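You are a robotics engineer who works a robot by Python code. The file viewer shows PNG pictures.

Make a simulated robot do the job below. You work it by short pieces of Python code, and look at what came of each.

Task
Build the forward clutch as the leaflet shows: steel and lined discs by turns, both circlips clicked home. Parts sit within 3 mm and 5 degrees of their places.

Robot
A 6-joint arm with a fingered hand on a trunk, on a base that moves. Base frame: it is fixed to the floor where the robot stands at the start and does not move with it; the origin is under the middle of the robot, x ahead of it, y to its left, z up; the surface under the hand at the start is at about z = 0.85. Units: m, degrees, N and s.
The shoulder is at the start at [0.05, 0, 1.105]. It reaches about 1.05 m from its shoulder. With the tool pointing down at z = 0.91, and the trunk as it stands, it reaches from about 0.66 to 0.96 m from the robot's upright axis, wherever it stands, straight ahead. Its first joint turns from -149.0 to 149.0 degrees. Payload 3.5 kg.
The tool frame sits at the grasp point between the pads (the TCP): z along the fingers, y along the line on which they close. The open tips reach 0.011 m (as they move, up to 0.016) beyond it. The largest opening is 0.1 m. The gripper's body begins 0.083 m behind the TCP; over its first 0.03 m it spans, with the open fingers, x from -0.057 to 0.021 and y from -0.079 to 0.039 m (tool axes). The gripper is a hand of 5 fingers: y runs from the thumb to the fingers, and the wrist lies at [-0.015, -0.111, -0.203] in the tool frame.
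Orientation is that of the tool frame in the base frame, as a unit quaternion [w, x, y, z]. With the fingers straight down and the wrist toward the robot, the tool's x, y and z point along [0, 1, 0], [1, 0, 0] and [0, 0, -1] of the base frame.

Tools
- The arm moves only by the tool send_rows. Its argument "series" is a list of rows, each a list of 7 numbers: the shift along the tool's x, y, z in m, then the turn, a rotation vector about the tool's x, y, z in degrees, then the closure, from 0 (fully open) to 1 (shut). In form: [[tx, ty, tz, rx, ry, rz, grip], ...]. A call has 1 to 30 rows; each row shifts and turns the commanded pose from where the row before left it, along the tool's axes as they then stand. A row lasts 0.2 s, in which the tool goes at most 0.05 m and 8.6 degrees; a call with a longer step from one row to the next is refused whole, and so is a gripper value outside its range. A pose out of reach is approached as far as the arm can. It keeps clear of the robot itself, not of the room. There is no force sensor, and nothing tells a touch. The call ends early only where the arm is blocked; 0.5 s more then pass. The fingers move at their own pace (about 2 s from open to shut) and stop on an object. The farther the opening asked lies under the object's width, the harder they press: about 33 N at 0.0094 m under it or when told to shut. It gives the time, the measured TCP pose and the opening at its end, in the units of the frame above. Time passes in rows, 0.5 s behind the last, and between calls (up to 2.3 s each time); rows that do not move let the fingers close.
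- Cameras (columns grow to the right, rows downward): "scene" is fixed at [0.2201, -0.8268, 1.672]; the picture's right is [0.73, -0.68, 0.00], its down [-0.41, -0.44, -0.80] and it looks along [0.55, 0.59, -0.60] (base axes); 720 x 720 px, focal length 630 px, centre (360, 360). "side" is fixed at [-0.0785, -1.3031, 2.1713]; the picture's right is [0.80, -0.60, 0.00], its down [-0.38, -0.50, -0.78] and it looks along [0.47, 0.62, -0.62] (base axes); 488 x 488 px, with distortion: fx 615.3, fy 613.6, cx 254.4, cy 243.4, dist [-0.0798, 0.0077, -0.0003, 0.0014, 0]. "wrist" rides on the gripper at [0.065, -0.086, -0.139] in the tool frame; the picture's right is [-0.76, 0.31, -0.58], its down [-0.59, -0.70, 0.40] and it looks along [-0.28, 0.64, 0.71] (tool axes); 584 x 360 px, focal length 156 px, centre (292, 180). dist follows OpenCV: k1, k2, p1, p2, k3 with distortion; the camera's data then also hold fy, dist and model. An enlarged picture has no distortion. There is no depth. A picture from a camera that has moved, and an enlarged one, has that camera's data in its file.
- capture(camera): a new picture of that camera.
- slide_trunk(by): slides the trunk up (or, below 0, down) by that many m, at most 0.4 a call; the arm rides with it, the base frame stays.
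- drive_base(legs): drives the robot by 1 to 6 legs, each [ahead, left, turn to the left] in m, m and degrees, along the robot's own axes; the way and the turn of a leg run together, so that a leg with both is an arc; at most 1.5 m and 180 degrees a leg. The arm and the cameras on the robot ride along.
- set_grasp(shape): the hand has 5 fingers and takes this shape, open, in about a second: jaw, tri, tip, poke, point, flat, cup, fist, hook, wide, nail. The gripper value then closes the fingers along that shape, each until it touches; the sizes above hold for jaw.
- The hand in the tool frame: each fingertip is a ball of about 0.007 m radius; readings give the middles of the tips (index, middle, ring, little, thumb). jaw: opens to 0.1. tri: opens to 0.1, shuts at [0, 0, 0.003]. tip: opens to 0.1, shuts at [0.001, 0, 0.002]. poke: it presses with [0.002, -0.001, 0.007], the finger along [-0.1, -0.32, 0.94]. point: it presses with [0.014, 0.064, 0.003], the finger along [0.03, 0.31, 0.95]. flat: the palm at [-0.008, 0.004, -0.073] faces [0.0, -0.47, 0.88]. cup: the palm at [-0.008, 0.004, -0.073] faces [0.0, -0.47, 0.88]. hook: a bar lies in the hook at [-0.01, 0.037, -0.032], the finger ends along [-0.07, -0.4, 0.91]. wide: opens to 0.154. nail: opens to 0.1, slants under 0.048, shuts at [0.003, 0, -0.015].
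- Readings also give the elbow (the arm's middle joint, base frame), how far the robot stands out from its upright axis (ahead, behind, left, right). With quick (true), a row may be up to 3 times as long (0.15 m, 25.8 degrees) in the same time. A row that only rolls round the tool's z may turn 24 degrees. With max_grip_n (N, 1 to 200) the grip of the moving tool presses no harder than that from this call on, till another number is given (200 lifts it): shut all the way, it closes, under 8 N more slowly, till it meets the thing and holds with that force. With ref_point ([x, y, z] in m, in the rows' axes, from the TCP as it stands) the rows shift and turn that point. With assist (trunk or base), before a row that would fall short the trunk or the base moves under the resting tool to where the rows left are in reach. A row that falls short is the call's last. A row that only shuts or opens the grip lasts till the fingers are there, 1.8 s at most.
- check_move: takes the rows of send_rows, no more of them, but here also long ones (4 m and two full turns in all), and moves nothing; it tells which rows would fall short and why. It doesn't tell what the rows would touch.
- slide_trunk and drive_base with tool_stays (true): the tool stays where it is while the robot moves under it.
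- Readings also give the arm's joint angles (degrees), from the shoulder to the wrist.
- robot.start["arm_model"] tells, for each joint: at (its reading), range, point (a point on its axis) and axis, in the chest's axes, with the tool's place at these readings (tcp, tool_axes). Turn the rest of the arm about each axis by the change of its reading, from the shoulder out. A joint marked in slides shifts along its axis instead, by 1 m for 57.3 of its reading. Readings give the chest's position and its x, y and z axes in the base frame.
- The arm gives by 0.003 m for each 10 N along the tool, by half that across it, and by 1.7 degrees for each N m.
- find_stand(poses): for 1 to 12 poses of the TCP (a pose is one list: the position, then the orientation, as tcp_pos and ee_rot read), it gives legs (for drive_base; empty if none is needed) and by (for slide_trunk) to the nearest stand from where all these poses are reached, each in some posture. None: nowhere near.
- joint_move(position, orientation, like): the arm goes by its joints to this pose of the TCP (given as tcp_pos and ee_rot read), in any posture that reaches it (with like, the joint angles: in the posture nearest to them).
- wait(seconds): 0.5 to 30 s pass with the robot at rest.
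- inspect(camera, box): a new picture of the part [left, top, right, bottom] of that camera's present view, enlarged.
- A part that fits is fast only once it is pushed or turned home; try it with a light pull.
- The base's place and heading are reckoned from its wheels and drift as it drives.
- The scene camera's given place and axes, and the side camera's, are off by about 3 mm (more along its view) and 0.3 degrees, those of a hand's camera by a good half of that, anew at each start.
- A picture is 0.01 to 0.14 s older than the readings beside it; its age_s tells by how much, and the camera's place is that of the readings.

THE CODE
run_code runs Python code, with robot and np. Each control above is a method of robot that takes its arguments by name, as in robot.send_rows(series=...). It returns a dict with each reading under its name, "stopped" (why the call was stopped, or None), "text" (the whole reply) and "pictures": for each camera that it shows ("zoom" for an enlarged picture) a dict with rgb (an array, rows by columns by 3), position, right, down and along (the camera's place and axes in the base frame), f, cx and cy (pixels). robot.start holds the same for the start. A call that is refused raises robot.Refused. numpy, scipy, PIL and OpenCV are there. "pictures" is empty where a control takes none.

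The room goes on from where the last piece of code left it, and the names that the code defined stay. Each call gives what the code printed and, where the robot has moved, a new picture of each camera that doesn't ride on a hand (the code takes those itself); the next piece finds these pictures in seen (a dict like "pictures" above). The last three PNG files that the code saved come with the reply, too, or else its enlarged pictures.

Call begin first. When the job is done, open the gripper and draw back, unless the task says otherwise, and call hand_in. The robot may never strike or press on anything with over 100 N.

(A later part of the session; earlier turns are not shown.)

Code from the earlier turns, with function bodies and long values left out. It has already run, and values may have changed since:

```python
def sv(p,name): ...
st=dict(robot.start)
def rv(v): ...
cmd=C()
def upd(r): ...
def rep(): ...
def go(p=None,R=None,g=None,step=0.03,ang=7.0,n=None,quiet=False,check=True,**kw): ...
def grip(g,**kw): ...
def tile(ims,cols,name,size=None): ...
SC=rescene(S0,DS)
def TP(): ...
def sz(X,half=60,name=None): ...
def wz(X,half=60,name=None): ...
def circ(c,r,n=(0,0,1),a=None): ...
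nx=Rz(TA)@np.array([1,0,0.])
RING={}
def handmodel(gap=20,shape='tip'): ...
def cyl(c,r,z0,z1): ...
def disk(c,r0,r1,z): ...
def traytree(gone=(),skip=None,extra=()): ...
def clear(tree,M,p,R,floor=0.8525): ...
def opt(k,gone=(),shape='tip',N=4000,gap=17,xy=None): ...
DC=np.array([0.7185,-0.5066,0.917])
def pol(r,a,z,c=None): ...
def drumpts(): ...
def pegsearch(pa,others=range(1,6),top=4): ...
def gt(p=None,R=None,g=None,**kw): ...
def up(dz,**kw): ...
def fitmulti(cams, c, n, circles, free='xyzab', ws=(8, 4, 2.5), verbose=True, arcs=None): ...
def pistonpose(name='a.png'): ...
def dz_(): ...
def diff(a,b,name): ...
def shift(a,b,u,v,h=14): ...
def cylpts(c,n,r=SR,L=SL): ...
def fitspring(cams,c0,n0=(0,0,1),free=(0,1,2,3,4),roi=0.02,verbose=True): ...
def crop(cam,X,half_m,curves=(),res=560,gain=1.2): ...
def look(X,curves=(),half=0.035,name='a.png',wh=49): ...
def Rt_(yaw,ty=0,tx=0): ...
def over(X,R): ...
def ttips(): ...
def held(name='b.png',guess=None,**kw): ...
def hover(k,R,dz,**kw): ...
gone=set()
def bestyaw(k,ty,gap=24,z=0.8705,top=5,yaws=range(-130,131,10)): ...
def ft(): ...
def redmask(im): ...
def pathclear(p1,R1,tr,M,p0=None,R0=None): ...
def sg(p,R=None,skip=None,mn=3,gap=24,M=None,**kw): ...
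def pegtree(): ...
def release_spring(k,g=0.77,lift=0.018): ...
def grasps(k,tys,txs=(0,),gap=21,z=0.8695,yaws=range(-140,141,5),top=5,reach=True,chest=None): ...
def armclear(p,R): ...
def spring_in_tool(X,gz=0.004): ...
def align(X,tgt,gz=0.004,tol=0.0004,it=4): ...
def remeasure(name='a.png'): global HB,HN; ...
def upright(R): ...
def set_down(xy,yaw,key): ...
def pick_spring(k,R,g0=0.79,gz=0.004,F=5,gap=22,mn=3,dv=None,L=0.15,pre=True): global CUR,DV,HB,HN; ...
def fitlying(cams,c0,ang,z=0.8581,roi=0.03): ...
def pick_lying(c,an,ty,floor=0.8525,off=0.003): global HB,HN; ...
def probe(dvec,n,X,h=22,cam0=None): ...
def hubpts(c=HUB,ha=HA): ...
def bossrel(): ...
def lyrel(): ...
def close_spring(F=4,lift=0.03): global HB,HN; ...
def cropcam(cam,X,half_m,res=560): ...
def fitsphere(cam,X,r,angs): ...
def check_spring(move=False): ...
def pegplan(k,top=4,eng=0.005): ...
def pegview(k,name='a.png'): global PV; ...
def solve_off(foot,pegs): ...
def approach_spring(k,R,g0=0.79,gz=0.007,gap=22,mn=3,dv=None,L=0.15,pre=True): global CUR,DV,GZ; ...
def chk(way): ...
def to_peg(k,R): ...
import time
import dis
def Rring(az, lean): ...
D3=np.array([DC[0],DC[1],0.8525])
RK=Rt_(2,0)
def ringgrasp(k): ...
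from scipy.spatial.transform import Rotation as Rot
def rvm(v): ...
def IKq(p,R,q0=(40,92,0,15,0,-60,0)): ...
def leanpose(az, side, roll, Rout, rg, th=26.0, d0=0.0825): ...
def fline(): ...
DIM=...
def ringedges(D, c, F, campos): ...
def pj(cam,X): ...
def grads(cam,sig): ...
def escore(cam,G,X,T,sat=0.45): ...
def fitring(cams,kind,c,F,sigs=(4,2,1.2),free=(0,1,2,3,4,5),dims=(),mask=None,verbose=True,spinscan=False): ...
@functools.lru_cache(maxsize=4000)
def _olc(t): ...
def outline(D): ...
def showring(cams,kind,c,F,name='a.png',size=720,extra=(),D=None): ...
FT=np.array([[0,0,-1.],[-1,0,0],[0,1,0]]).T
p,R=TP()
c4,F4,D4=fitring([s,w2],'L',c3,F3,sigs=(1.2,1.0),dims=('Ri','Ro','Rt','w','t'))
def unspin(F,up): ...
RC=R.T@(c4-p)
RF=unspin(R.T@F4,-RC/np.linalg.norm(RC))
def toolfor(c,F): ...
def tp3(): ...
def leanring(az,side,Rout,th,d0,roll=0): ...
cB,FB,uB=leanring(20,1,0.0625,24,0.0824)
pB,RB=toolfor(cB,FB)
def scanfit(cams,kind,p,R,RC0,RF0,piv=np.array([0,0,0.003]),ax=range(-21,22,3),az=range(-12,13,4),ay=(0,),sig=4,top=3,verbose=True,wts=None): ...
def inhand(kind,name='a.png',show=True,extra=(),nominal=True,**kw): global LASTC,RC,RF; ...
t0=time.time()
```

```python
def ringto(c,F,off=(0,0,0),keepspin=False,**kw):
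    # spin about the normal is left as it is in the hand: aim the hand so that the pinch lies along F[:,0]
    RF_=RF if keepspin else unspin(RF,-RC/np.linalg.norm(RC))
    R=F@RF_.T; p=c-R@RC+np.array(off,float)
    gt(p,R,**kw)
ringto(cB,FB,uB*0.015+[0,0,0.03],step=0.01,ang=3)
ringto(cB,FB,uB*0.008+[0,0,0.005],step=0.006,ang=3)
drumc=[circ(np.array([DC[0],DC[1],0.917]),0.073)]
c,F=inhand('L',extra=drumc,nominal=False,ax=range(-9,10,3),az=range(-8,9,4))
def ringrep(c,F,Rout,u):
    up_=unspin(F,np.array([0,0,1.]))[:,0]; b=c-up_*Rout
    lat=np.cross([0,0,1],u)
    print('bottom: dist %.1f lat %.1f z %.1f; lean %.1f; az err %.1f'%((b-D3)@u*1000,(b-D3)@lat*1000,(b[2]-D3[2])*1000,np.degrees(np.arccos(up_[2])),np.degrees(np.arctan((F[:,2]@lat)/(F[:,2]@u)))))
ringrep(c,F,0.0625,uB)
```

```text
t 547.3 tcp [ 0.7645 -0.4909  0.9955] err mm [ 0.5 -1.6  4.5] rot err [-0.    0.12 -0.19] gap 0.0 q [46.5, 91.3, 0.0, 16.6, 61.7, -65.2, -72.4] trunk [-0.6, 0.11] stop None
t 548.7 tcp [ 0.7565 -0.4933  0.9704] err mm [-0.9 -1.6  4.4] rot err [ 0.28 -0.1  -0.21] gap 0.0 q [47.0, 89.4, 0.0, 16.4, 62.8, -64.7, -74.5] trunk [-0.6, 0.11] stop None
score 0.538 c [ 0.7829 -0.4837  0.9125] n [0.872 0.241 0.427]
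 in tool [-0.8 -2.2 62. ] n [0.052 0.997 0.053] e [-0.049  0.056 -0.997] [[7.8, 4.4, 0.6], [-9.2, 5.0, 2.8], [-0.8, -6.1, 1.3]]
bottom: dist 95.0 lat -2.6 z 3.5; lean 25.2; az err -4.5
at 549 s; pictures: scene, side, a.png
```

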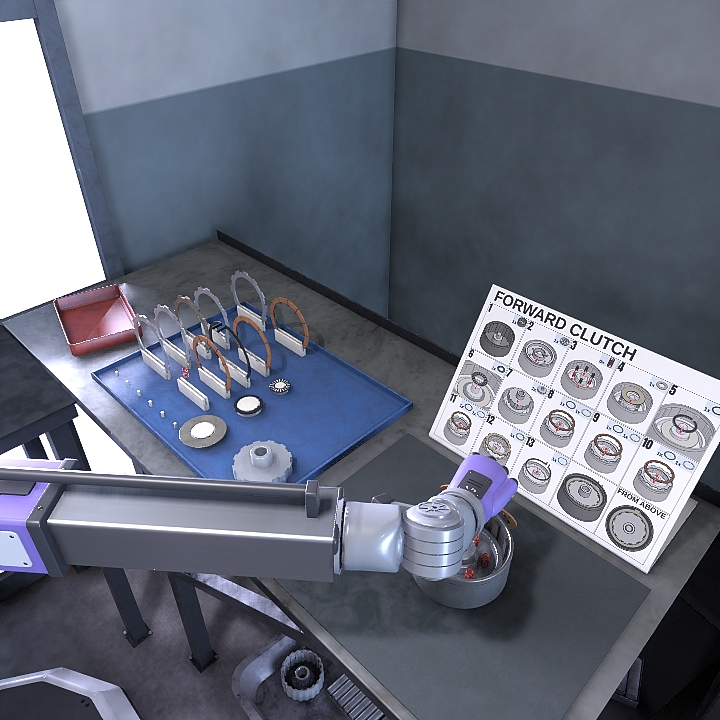

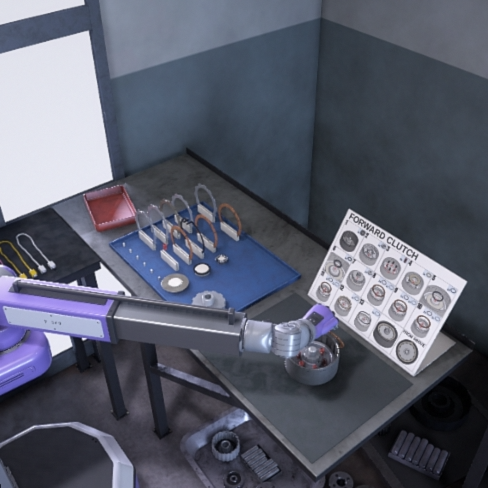

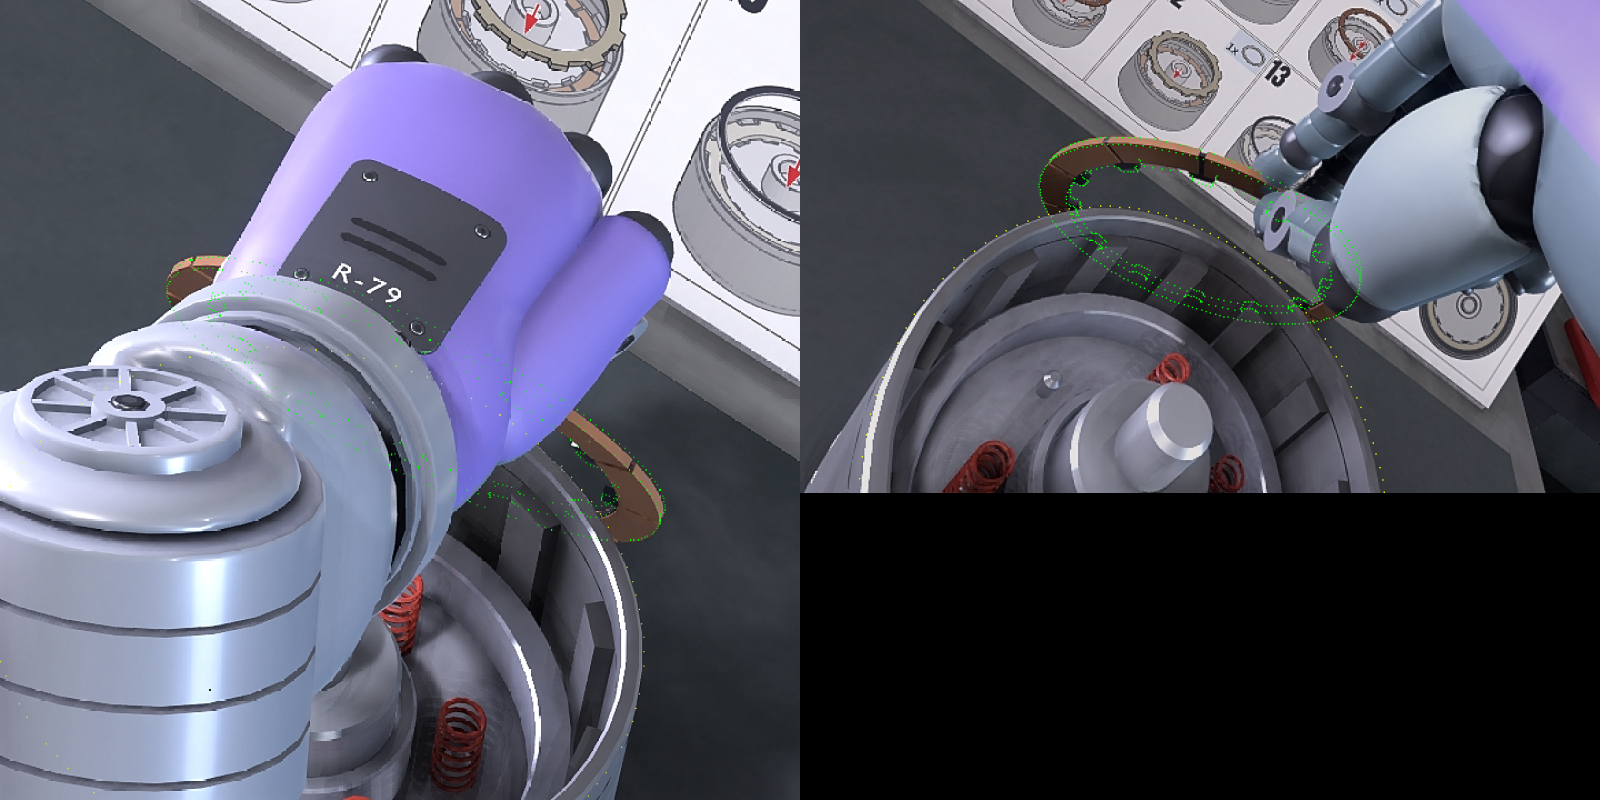

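```python
RC=np.array([-0.0006,-0.0036,0.0585]); n_=np.array([0.09,0.99,0.066]); n_/=np.linalg.norm(n_)
RF=unspin(np.c_[[0,0,-1.],[-1,0,0],n_],-RC/np.linalg.norm(RC))
ringto(cB,FB,uB*0.003+[0,0,0.003],step=0.002,ang=2)
ringto(cB,FB,uB*0.001+[0,0,0.001],step=0.001,ang=2)
print(tp3())
p,R=TP(); c=p+R@RC
r=robot.inspect(camera='side',box=[280,300,360,380])['pictures']['zoom']
showring([sz(c,half=62),wz(c,110)],'L',c,R@RF,extra=drumc,size=800); sv(r,'b.png')
```

```text
t 549.7 tcp [ 0.7514 -0.4958  0.9698] err mm [-0.7 -2.2  5.1] rot err [ 0.11 -0.01  0.16] gap 0.0 q [47.5, 89.4, 0.0, 16.6, 62.7, -66.7, -76.0] trunk [-0.6, 0.11] stop None
t 550.8 tcp [ 0.7487 -0.4944  0.9671] err mm [-1.6 -0.1  4.4] rot err [ 0.08 -0.09 -0.02] gap 0.0 q [47.5, 89.3, 0.0, 16.5, 62.7, -66.6, -76.2] trunk [-0.6, 0.11] stop None
[[7.8, 4.4, 0.6], [-9.2, 5.0, 2.8], [-0.8, -6.1, 1.3]]
at 551 s; pictures: scene, side, a.png, b.png
```

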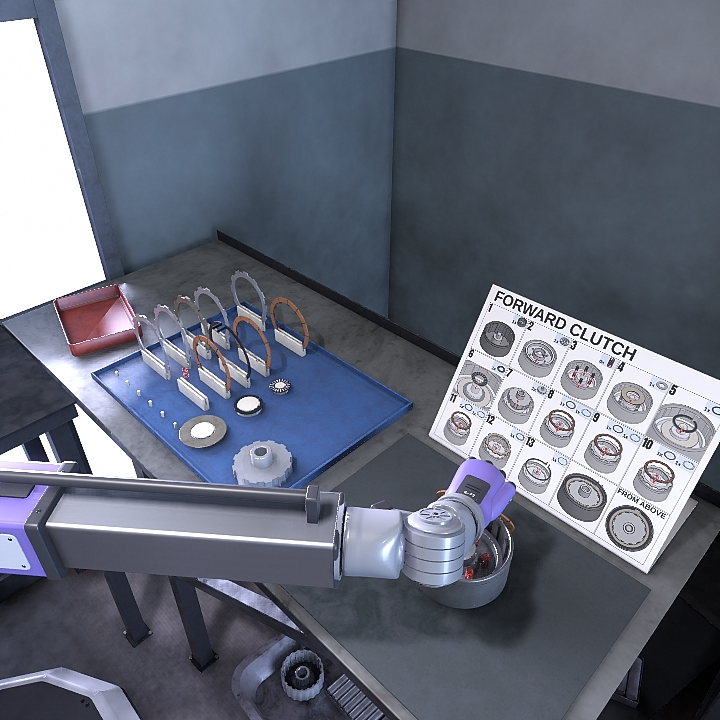

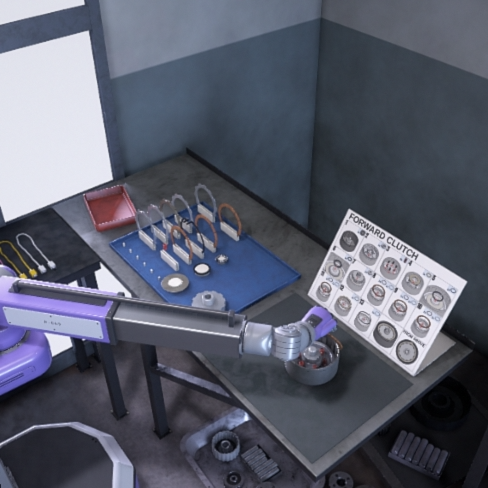

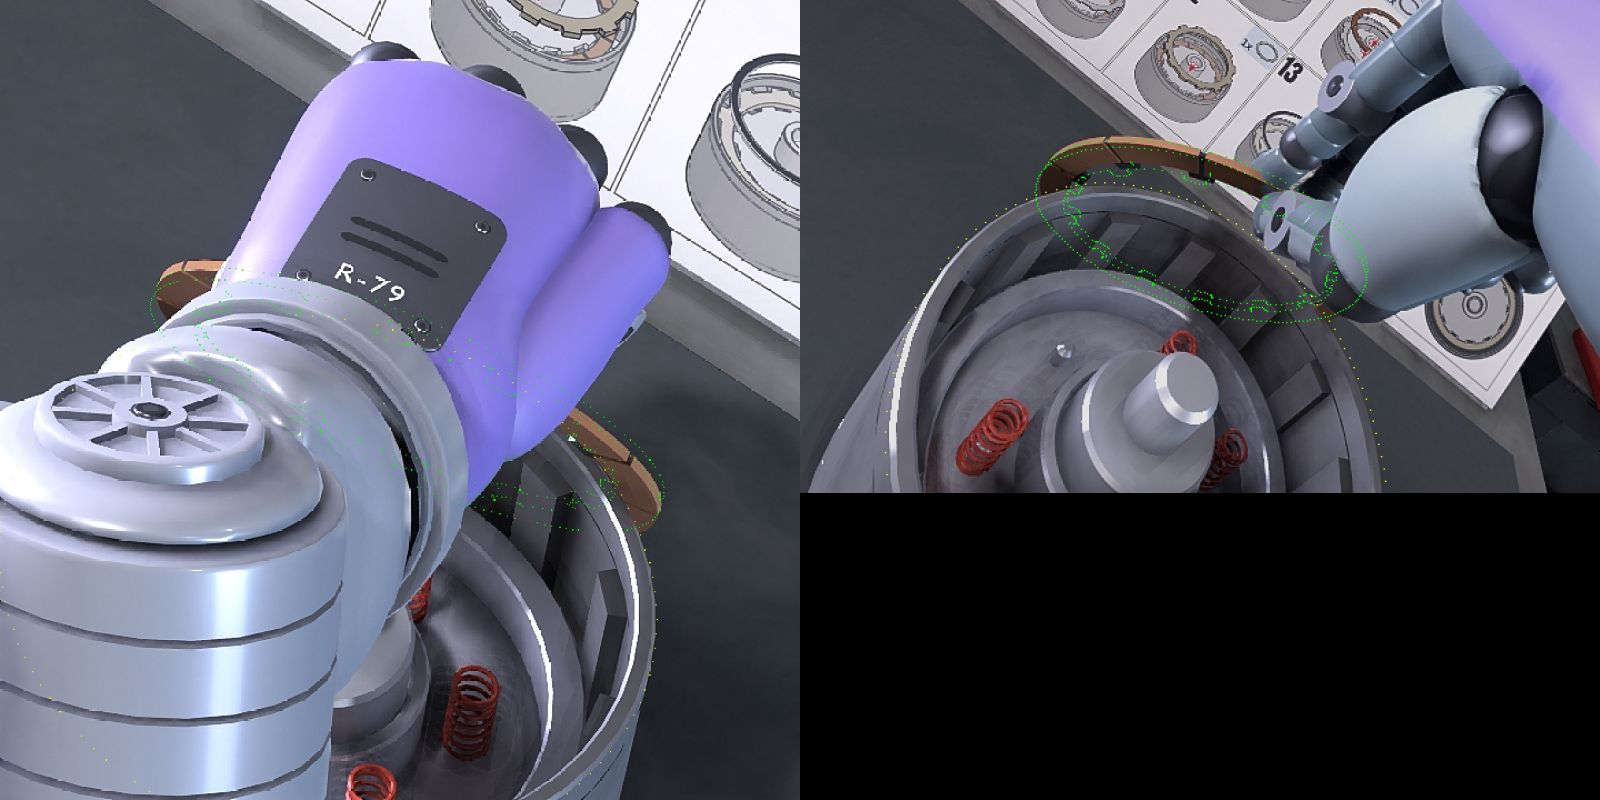

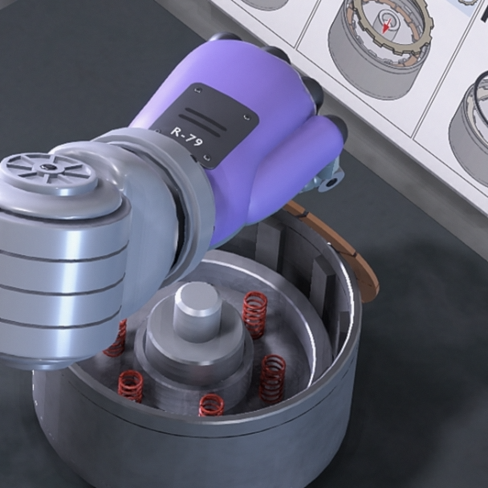

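```python
grip(0.93); print(tp3())
a=wz(c,110); b=sz(c,half=62)
grip(0.8); print(tp3())
a2=wz(c,110); b2=sz(c,half=62)
tile([b['rgb'],a['rgb'],b2['rgb'],a2['rgb']],2,'a.png',size=640)
```

```text
[[7.6, 10.4, 3.3], [-8.3, 9.7, 3.2], [0.4, -11.7, 3.1]]
[[7.7, 16.5, 3.8], [-8.0, 16.8, 4.2], [0.0, -18.4, 3.2]]
at 553 s; pictures: scene, side, a.png
```

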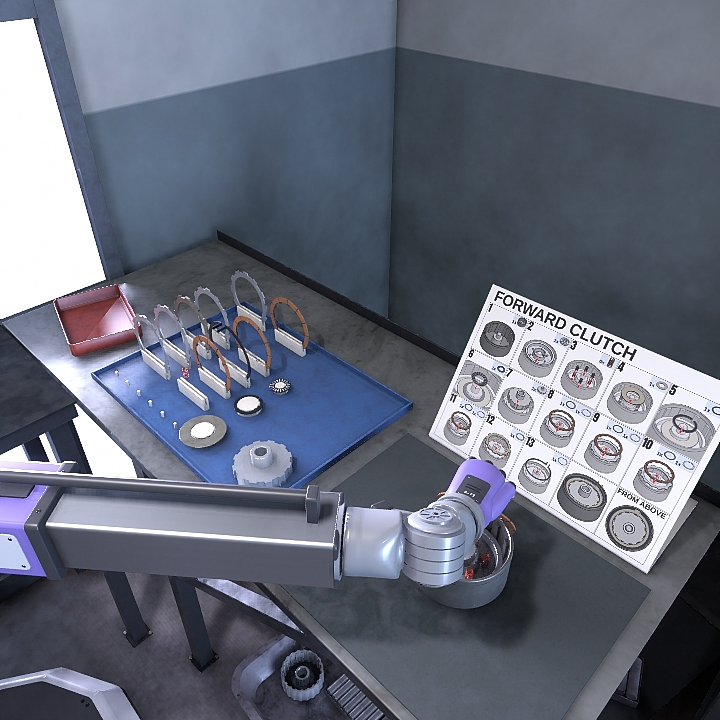

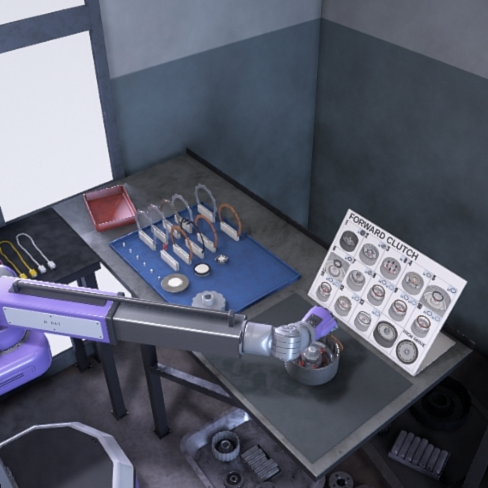

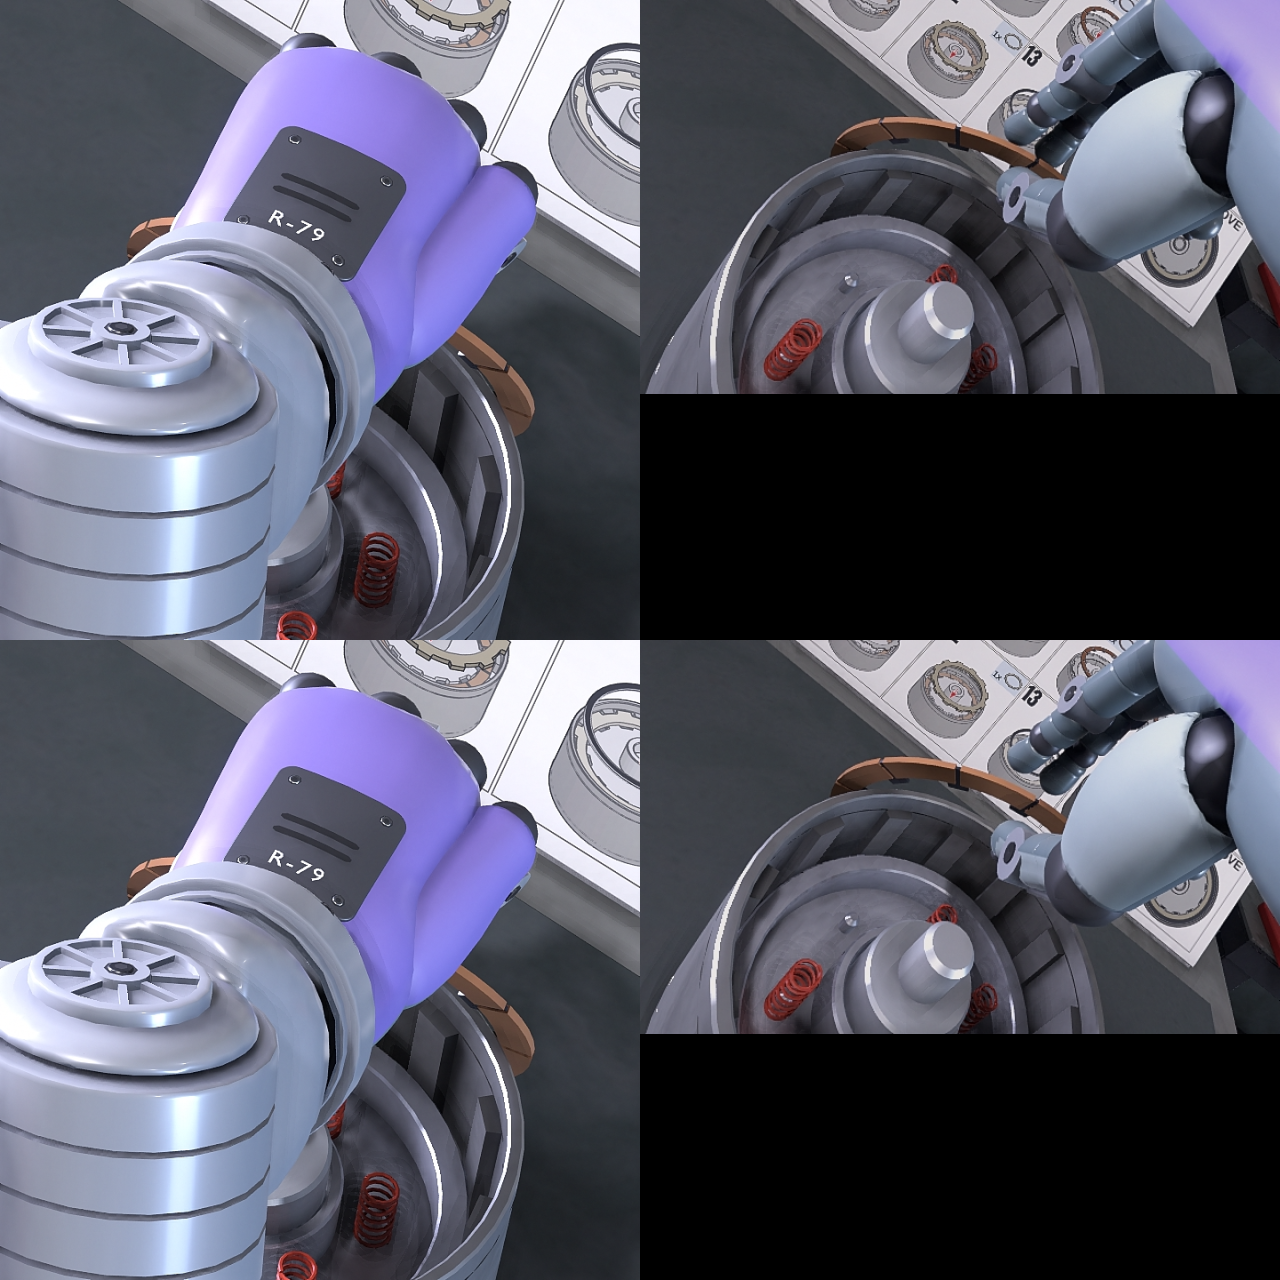

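```python
PB_rel=(cmd.p.copy(),cmd.R.copy())
go(cmd.p-cmd.R[:,2]*0.035,step=0.008,quiet=True)
wB=wz(cB,110)
go(cmd.p+np.array([-0.01,0.0,0.04]),quiet=True)
go(np.array([0.72,-0.25,1.06]),RK)
gone.add('L1')
sB=sz(cB,half=62)
cL,FL_,_=fitring([sB,wB],'L',cB,FB,sigs=(6,3,1.5),free=(0,1,2,3,4))
ringrep(cL,FL_,0.0625,uB)
showring([sB,wB],'L',cL,FL_,extra=drumc,size=800,name='b.png')
sg(np.array([0.66,0.10,1.05]),RK,mn=15)
sg(ringgrasp('S1')+[0,0,0.03],RK,mn=10); rep()
F0=RK@FT
cams=[sz(RING['S1'],half=50),wz(RING['S1'],100)]
cS,FS,_=fitring(cams,'S',RING['S1'],F0,sigs=(4,2,1.2))
cS,FS,DS=fitring(cams,'S',cS,FS,sigs=(1.2,1.0),dims=('Ri','Ro','Rt','w','t')); print(FS.round(3))
showring(cams,'S',cS,FS,D=DS,size=800)
```

```text
t 557.8 tcp [ 0.7183 -0.2513  1.0662] err mm [-1.7 -1.3  6.2] rot err [ 0.   -0.16 -0.06] gap 0.0189 q [25.8, 104.9, 0.0, 9.2, 17.3, -72.0, -28.3] trunk [-0.6, 0.11] stop None
ring c [ 0.7717 -0.4882  0.911 ] n [0.868 0.293 0.401] score 0.640 {}
bottom: dist 81.3 lat -1.5 z 1.2; lean 23.6; az err -1.4
t 562.7 tcp [0.6241 0.2431 1.0159] err mm [-0.8 -0.4  5.2] rot err [-0.08 -0.24  0.11] gap 0.0189 q [-25.7, 102.6, 0.0, 2.6, -15.1, -68.5, 24.8] trunk [-0.6, 0.11] stop None
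ring c [0.6247 0.2422 0.9191] n [0.999 0.038 0.005] score 0.723 {}
ring c [0.6247 0.2421 0.9191] n [0.999 0.038 0.002] score 0.725 {'Ri': np.float64(52.41), 'Ro': np.float64(62.58), 'Rt': np.float64(66.94), 'w': np.float64(15.12), 't': np.float64(2.55)}
[[-0.002  0.038  0.999]
 [-0.003 -0.999  0.038]
 [ 1.    -0.003  0.002]]
at 563 s; pictures: scene, side, b.png, a.png
```

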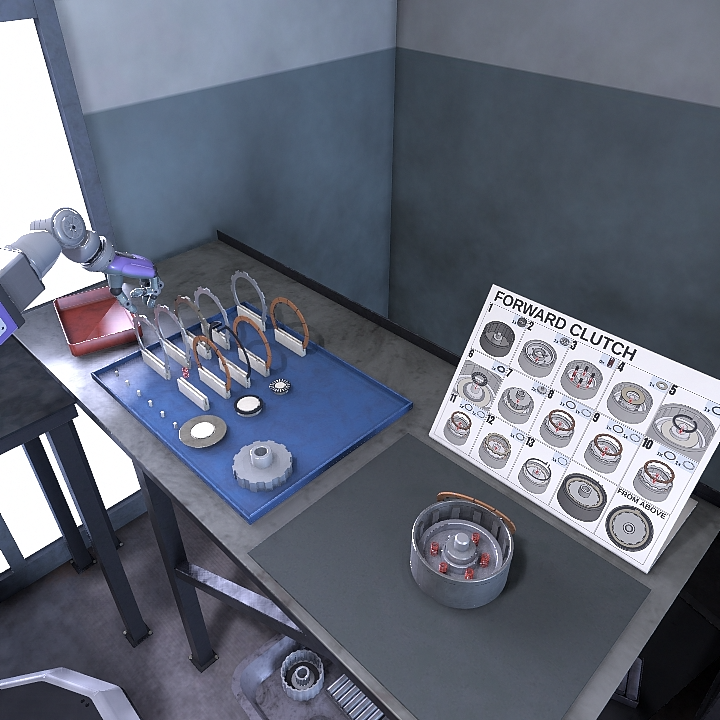

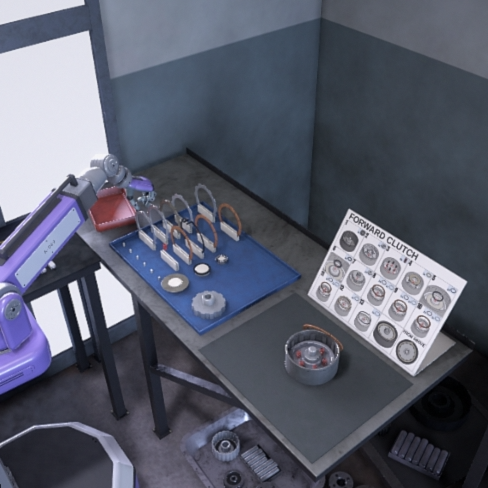

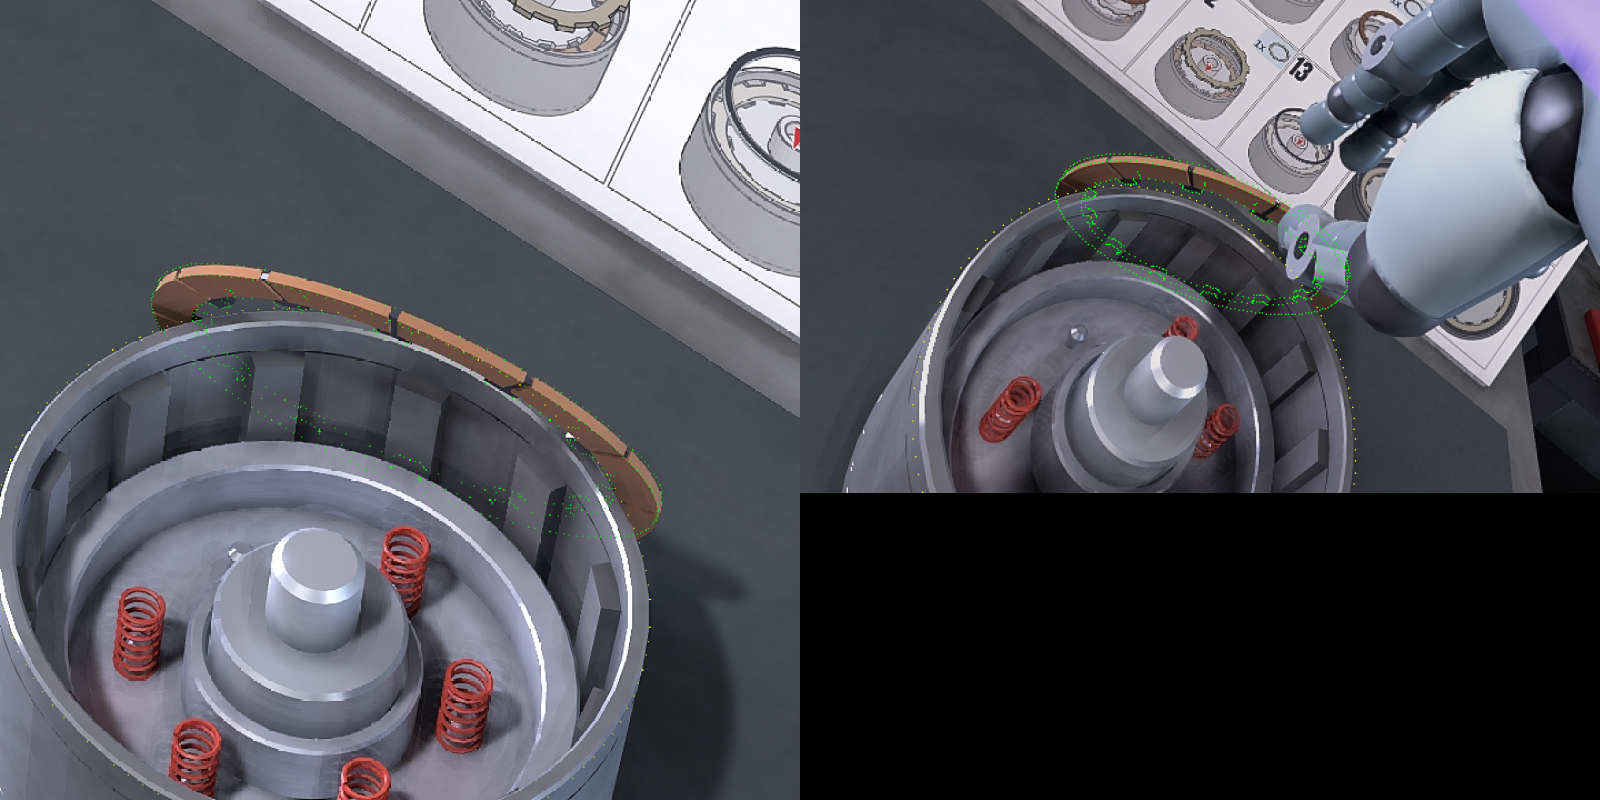

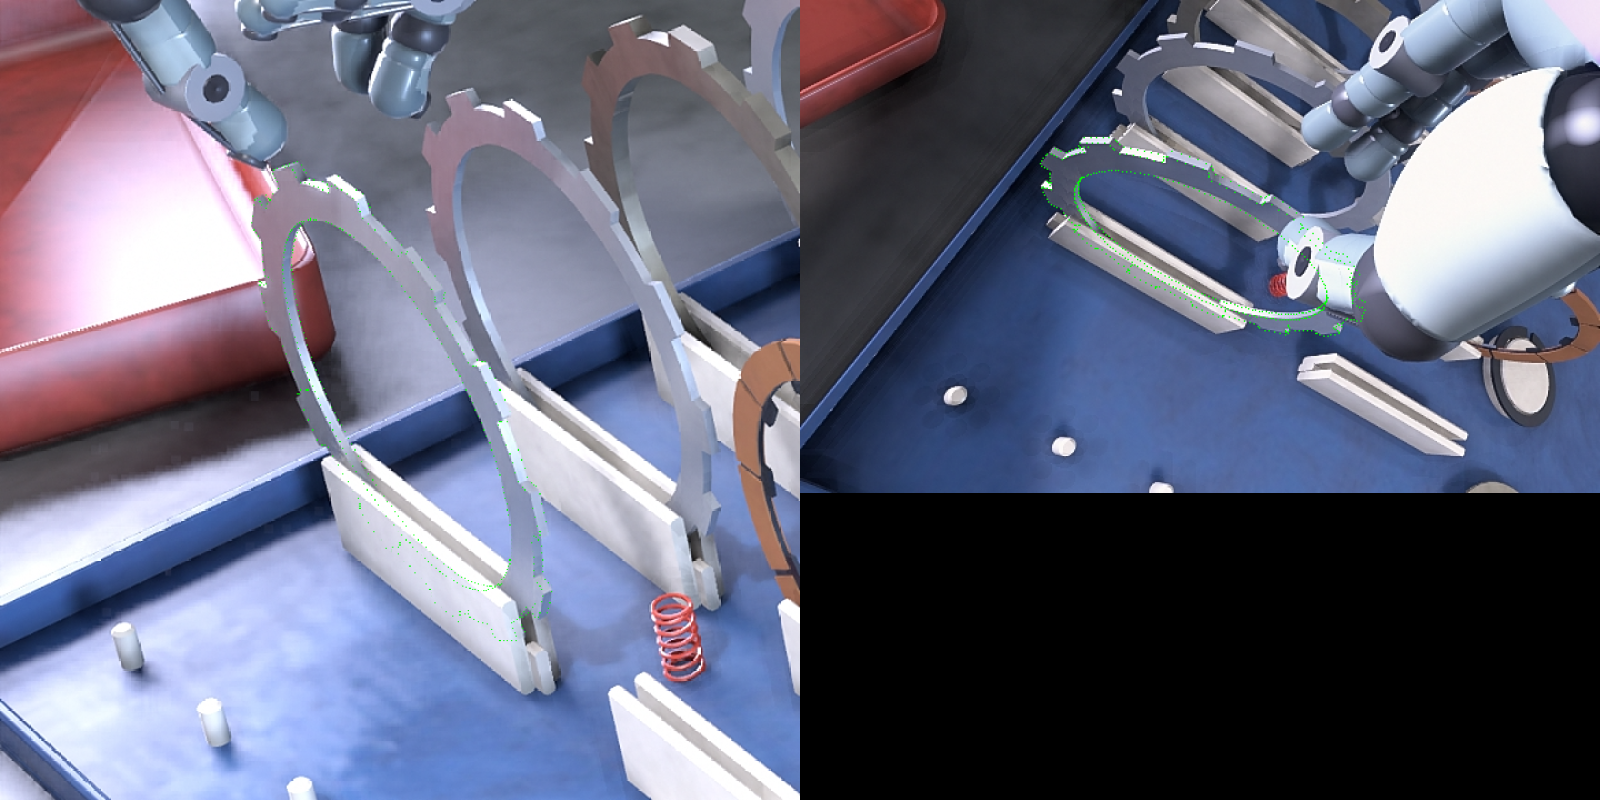

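```python
DIM['S']=dict(Ri=0.0524,Ro=0.0626,Rt=0.067,w=0.015,t=0.0025); DIM['P']=dict(DIM['S'],t=0.005); DIM['L'].update(t=0.0025)
RING['S1']=cS.copy()
def pinch_ring(c,F,kind,h=0.058,F_N=200,name='b.png',pre=0.03):
    global RC,RF
    R=F@FT.T; p=c-R[:,2]*h
    gt(p-R[:,2]*pre,R,quiet=True,step=0.015); gt(p,R,step=0.006)
    grip(0.88); 
    cams=[sz(p,half=25),wz(p,60)]
    grip(1.0,max_grip_n=F_N); print(tp3())
    cams+=[sz(p,half=25),wz(p,60)]
    pp,RR_=TP(); RC=RR_.T@(c-pp); RF=RR_.T@F; print('RC',(RC*1000).round(1))
    tile([crop(k,p,0.025,[circ(c,DIM[kind]['Ri'],F[:,2]),circ(c,DIM[kind]['Ro'],F[:,2])],res=450) for k in cams],4,name)
pinch_ring(cS,RK@FT,'S')
up(0.035,step=0.005,quiet=True); print(tp3()); up(0.045,step=0.012); print(tp3())
gone.add('S1')
inhand('S',nominal=False,ax=range(-9,10,3),az=range(-12,13,4))
```

```text
t 564.8 tcp [0.6232 0.241  0.9821] err mm [-1.4 -1.8  6.3] rot err [ 0.   -0.16  0.11] gap 0.0189 q [-25.6, 98.9, 0.0, 2.2, -15.3, -64.9, 25.8] trunk [-0.6, 0.11] stop None
Traceback (most recent call last):
  File "code135", line 13, in <module>
    pinch_ring(cS,RK@FT,'S')
    ~~~~~~~~~~^^^^^^^^^^^^^^
  File "code135", line 8, in pinch_ring
    cams=[sz(p,half=25),wz(p,60)]
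          ~~^^^^^^^^^^^
  File "code16", line 12, in sz
    p=rescene(insp('scene',[l,t,l+2*half,t+2*half],name),DS);return p
  File "code15", line 8, in rescene
    q=dict(cam);M=rv(ds[3:])@np.array([base['right'],base['down'],base['along']]).T;q['position']=base['position']+ds[:3]/1000;q['right'],q['down'],q['along']=M.T;return q
                     ~~^^^^
KeyError: slice(3, None, None)
at 566 s; pictures: scene, side, 1139_zoom.png
```

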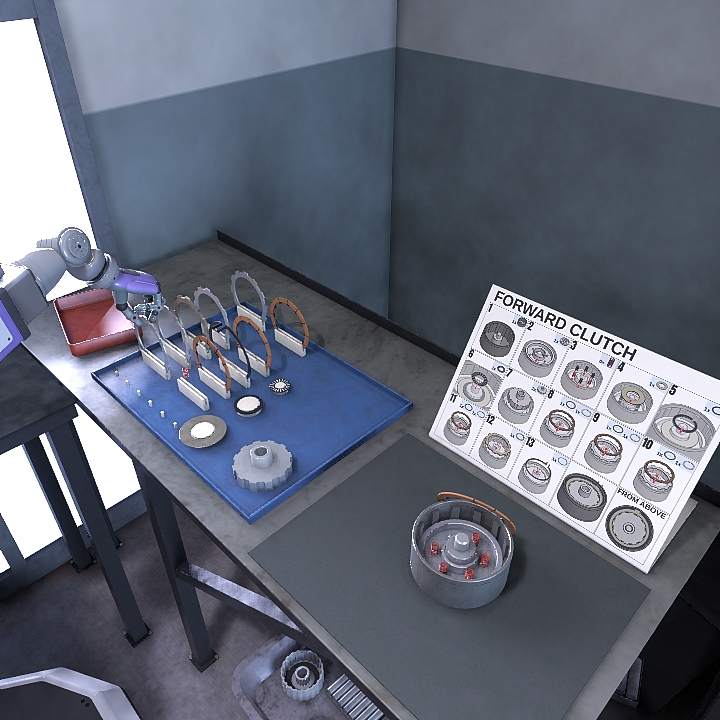

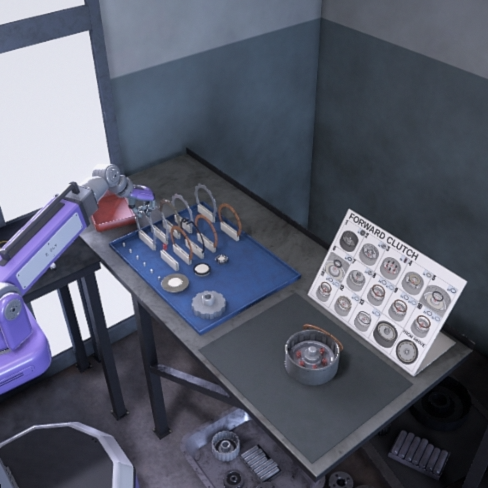

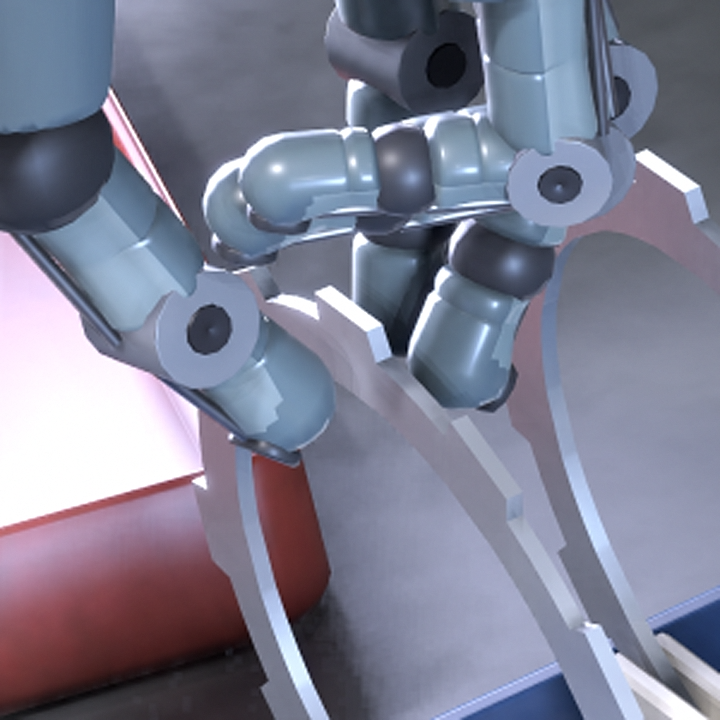

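```python
raw=robot.start['pictures']['scene']
Mraw=np.array([raw['right'],raw['down'],raw['along']]).T; Mcal=np.array([SC['right'],SC['down'],SC['along']]).T
U,_s,Vt=np.linalg.svd(Mcal@np.linalg.inv(Mraw))
DS=np.r_[(np.array(SC['position'])-np.array(raw['position']))*1000,np.degrees(Rot.from_matrix(U@Vt).as_rotvec())]
print(DS, np.allclose(rv([0,0,10.]),rvm([0,0,10.])))
t=sz(cB,half=62)
print(np.abs(np.array(t['position'])-sB['position']).max(),np.abs(np.array(t['along'])-sB['along']).max(),np.abs(np.array(t['right'])-sB['right']).max())
import types,builtins
def gn(co):
    s={i.argval for i in dis.get_instructions(co) if i.opname in('LOAD_GLOBAL','STORE_GLOBAL')}
    for k in co.co_consts:
        if hasattr(k,'co_code'): s|=gn(k)
    return s
used=set()
for k,v in list(globals().items()):
    if isinstance(v,types.FunctionType) and v.__code__.co_filename.startswith('code') and int(v.__code__.co_filename[4:])<93: used|=gn(v.__code__)
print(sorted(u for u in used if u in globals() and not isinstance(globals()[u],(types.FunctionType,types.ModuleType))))
print([k for k in used if isinstance(globals().get(k),types.FunctionType) and globals()[k].__code__.co_filename.startswith('code') and int(globals()[k].__code__.co_filename[4:])>=93])
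```

```text
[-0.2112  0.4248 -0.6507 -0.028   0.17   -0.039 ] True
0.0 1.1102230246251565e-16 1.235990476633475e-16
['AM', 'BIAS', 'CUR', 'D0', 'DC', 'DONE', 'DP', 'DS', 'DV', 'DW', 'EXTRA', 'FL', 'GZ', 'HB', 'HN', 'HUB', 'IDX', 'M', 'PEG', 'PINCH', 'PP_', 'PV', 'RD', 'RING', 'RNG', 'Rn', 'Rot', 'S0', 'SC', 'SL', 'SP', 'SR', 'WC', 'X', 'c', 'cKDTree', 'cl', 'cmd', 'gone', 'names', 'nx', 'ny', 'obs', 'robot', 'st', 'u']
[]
at 566 s; pictures: 1141_zoom.png
```

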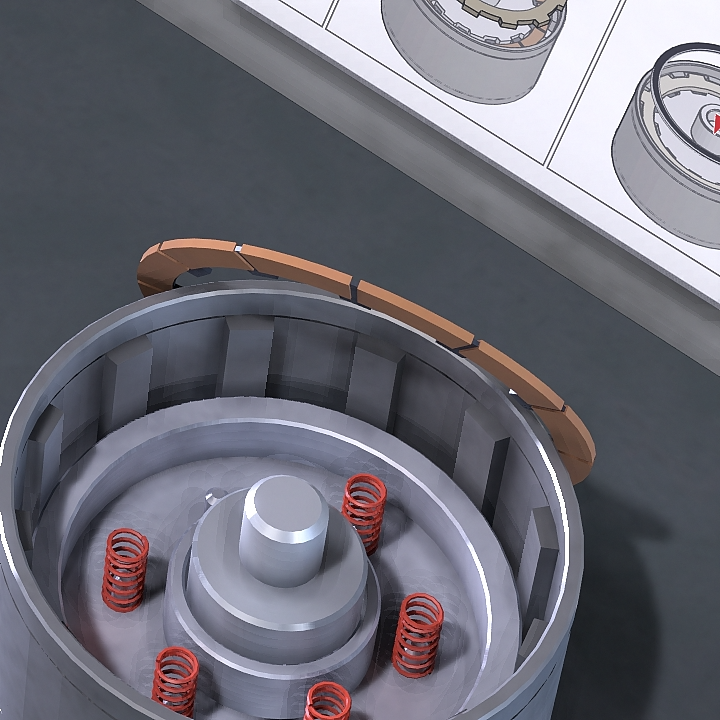

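```python
import copy
BK={k:copy.deepcopy(globals()[k]) for k in ['BIAS','DC','DS','DW','FL','PEG','PINCH','RD','WC','nx','ny','D0','S0']}
grip(1.0,max_grip_n=200); print(tp3())
pp,RR_=TP(); RC=RR_.T@(cS-pp); RF=RR_.T@FS; print('RC',(RC*1000).round(1))
look(pp,[circ(cS,0.0524,nx),circ(cS,0.0626,nx),fline()],half=0.025,name='b.png')
up(0.035,step=0.005,quiet=True); print(tp3()); up(0.045,step=0.012); print(tp3())
gone.add('S1')
inhand('S',nominal=False,ax=range(-9,10,3),az=range(-12,13,4))
```

```text
[[8.2, 5.8, 2.6], [-8.9, 6.2, 3.5], [0.4, -5.2, 1.2]]
RC [ 0.2  0.7 59.7]
[[9.5, 5.7, 1.4], [-8.9, 6.2, 3.5], [0.4, -5.2, 1.2]]
t 570.3 tcp [0.6229 0.2406 1.0636] err mm [-1.7 -2.2  7.8] rot err [ 0.01 -0.32  0.11] gap 0.0 q [-25.6, 107.5, 0.0, 3.2, -14.5, -73.2, 23.4] trunk [-0.6, 0.11] stop None
[[9.5, 5.7, 1.4], [-8.9, 6.2, 3.5], [-1.0, -4.6, 3.0]]
score 0.767 c [0.6222 0.2398 1.0014] n [ 1.     0.016 -0.008]
 in tool [-1.9 -1.8 58.3] n [-0.02   1.     0.011] e [-0.003  0.011 -1.   ] [[9.5, 5.7, 1.4], [-8.9, 6.2, 3.5], [-1.0, -4.6, 3.0]]
at 570 s; pictures: scene, side, b.png, a.png
```

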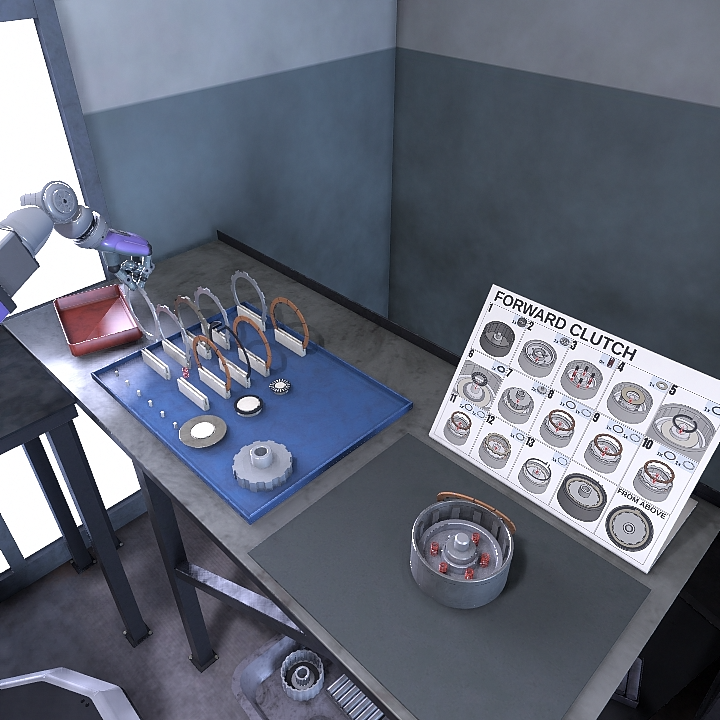

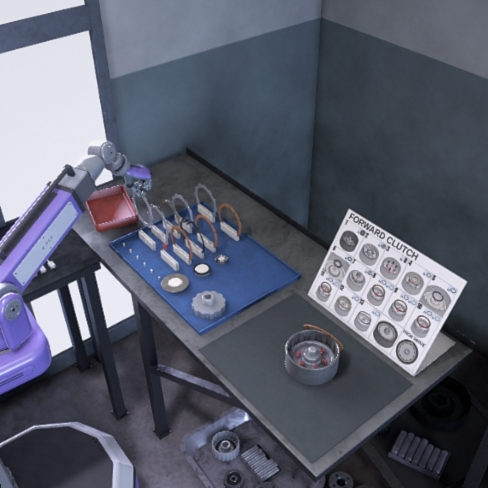

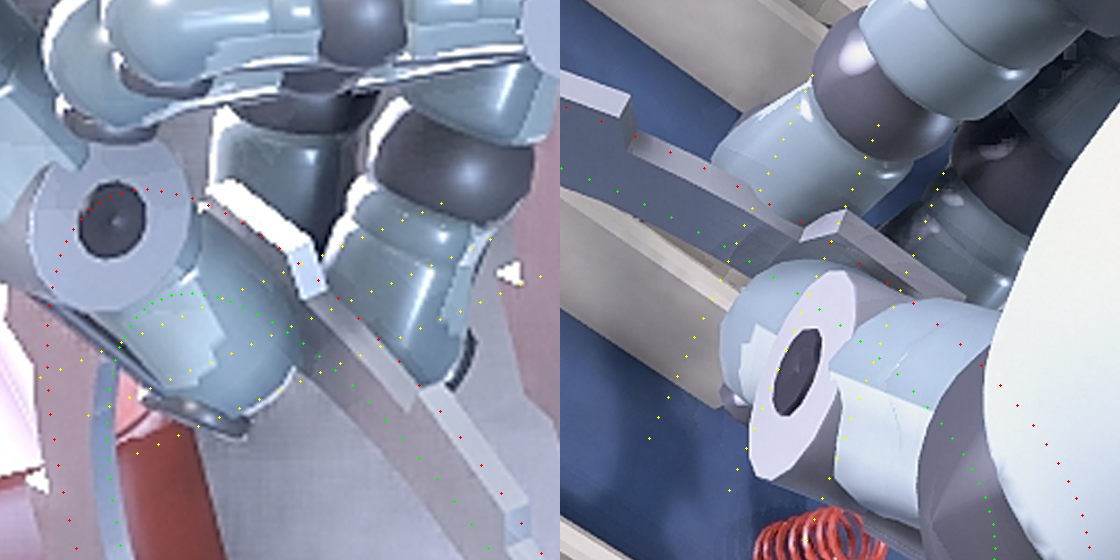

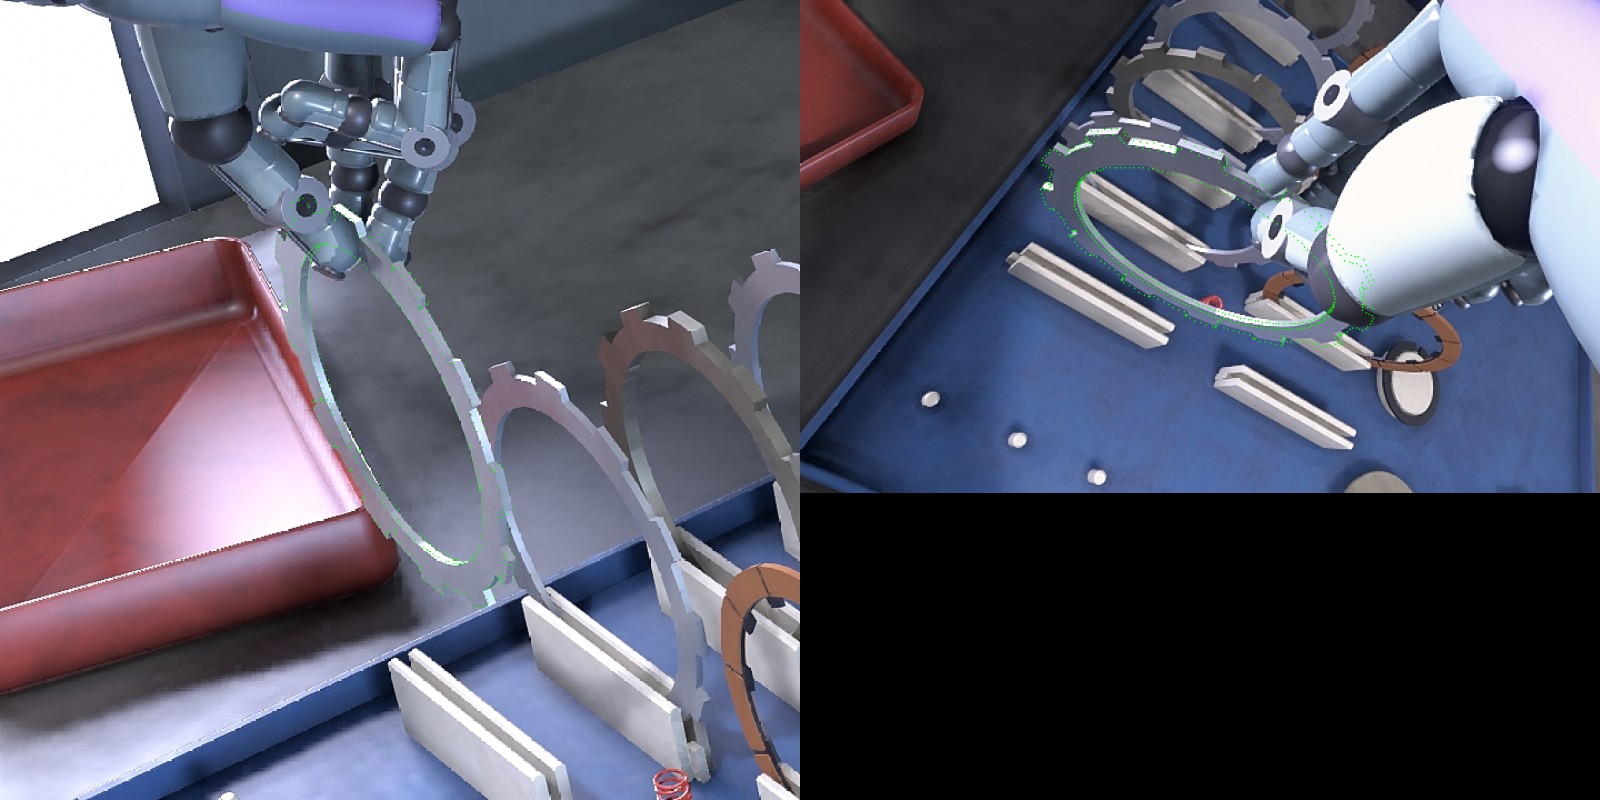

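```python
from scipy.spatial import cKDTree
def rpts(c,F,kind):
    D=DIM[kind]; P_,_=outline(D); Q=np.vstack([P_,P_/np.linalg.norm(P_,axis=1)[:,None]*0.057]); return c+Q@F[:,:2].T
trB=cKDTree(rpts(cL,FL_,'L'))
Mt=handmodel(20,'tri')
for az in (10,20,30):
  for roll in (-30,):
    cA,FA,uA=leanring(az,-1,0.067,25.5,0.0835,roll)
    R=FA@FT.T; p=cA-R[:,2]*0.0585
    print(az,roll,p.round(3),IKq(p,R),[round(clear(trB,Mt,p+o,R)*1000,1) for o in (np.zeros(3),-R[:,2]*0.015,-R[:,2]*0.03,uA*0.015+[0,0,0.03],np.array([0,0,0.02]))], round(trB.query(rpts(cA,FA,'S'))[0].min()*1000,1))
```

```text
10 -30 [ 0.681 -0.483  0.959] [ 33.9  95.3   0.   13.7  -7.3 -68.3 -58.8] [np.float64(3.5), np.float64(11.4), np.float64(21.2), np.float64(34.2), np.float64(18.3)] 56.4
20 -30 [ 0.678 -0.49   0.959] [ 35.7  95.4   0.   13.3  -1.4 -67.4 -71.4] [np.float64(9.7), np.float64(16.3), np.float64(26.1), np.float64(38.1), np.float64(22.1)] 57.2
30 -30 [ 0.675 -0.498  0.959] [ 37.5  95.4   0.   13.3   4.6 -67.8 -84.1] [np.float64(16.2), np.float64(22.1), np.float64(31.5), np.float64(42.1), np.float64(26.6)] 56.0
at 570 s; pictures: none, as the robot has not moved
```

```python
cA,FA,uA=leanring(30,-1,0.067,25.5,0.0835,-30)
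go(np.array([0.635,0.05,1.07]),RK,quiet=True)
go(np.array([0.67,-0.25,1.06]),RK,quiet=True)
R=FA@RF.T; p=cA-R@RC
gt(p+uA*0.03+[0,0.03,0.09],R); print(tp3())
ringto(cA,FA,uA*0.02+[0,0,0.03],keepspin=True,step=0.012)
c,F=inhand('S',extra=drumc,nominal=False,ax=range(-15,16,3),az=range(-8,9,4),ay=(-6,-3,0,3,6))
ringrep(c,F,0.067,uA)
```

```text
t 577.7 tcp [ 0.6472 -0.4833  1.0514] err mm [-1.7 -3.   5.6] rot err [ 0.    0.06 -0.01] gap 0.0 q [38.2, 103.4, 0.0, 12.4, 5.3, -76.3, -85.4] trunk [-0.6, 0.11] stop None
[[7.7, 5.9, 1.9], [-7.9, 5.0, 4.4], [-1.3, -5.5, 3.0]]
t 579.6 tcp [ 0.656  -0.5076  0.9914] err mm [-1.6 -2.3  5.6] rot err [0.02 0.11 0.14] gap 0.0 q [39.4, 98.2, 0.0, 13.1, 6.1, -71.4, -87.1] trunk [-0.6, 0.11] stop None
score 0.849 c [ 0.6536 -0.5433  0.9401] n [ 0.778  0.465 -0.423]
 in tool [ 0.3  1.1 61. ] n [-0.013  1.    -0.003] e [-0.025 -0.003 -1.   ] [[7.7, 5.9, 1.9], [-7.9, 5.0, 4.4], [-1.3, -5.5, 3.0]]
bottom: dist 102.9 lat -0.2 z 26.9; lean 25.0; az err 0.9
at 580 s; pictures: scene, side, a.png
```

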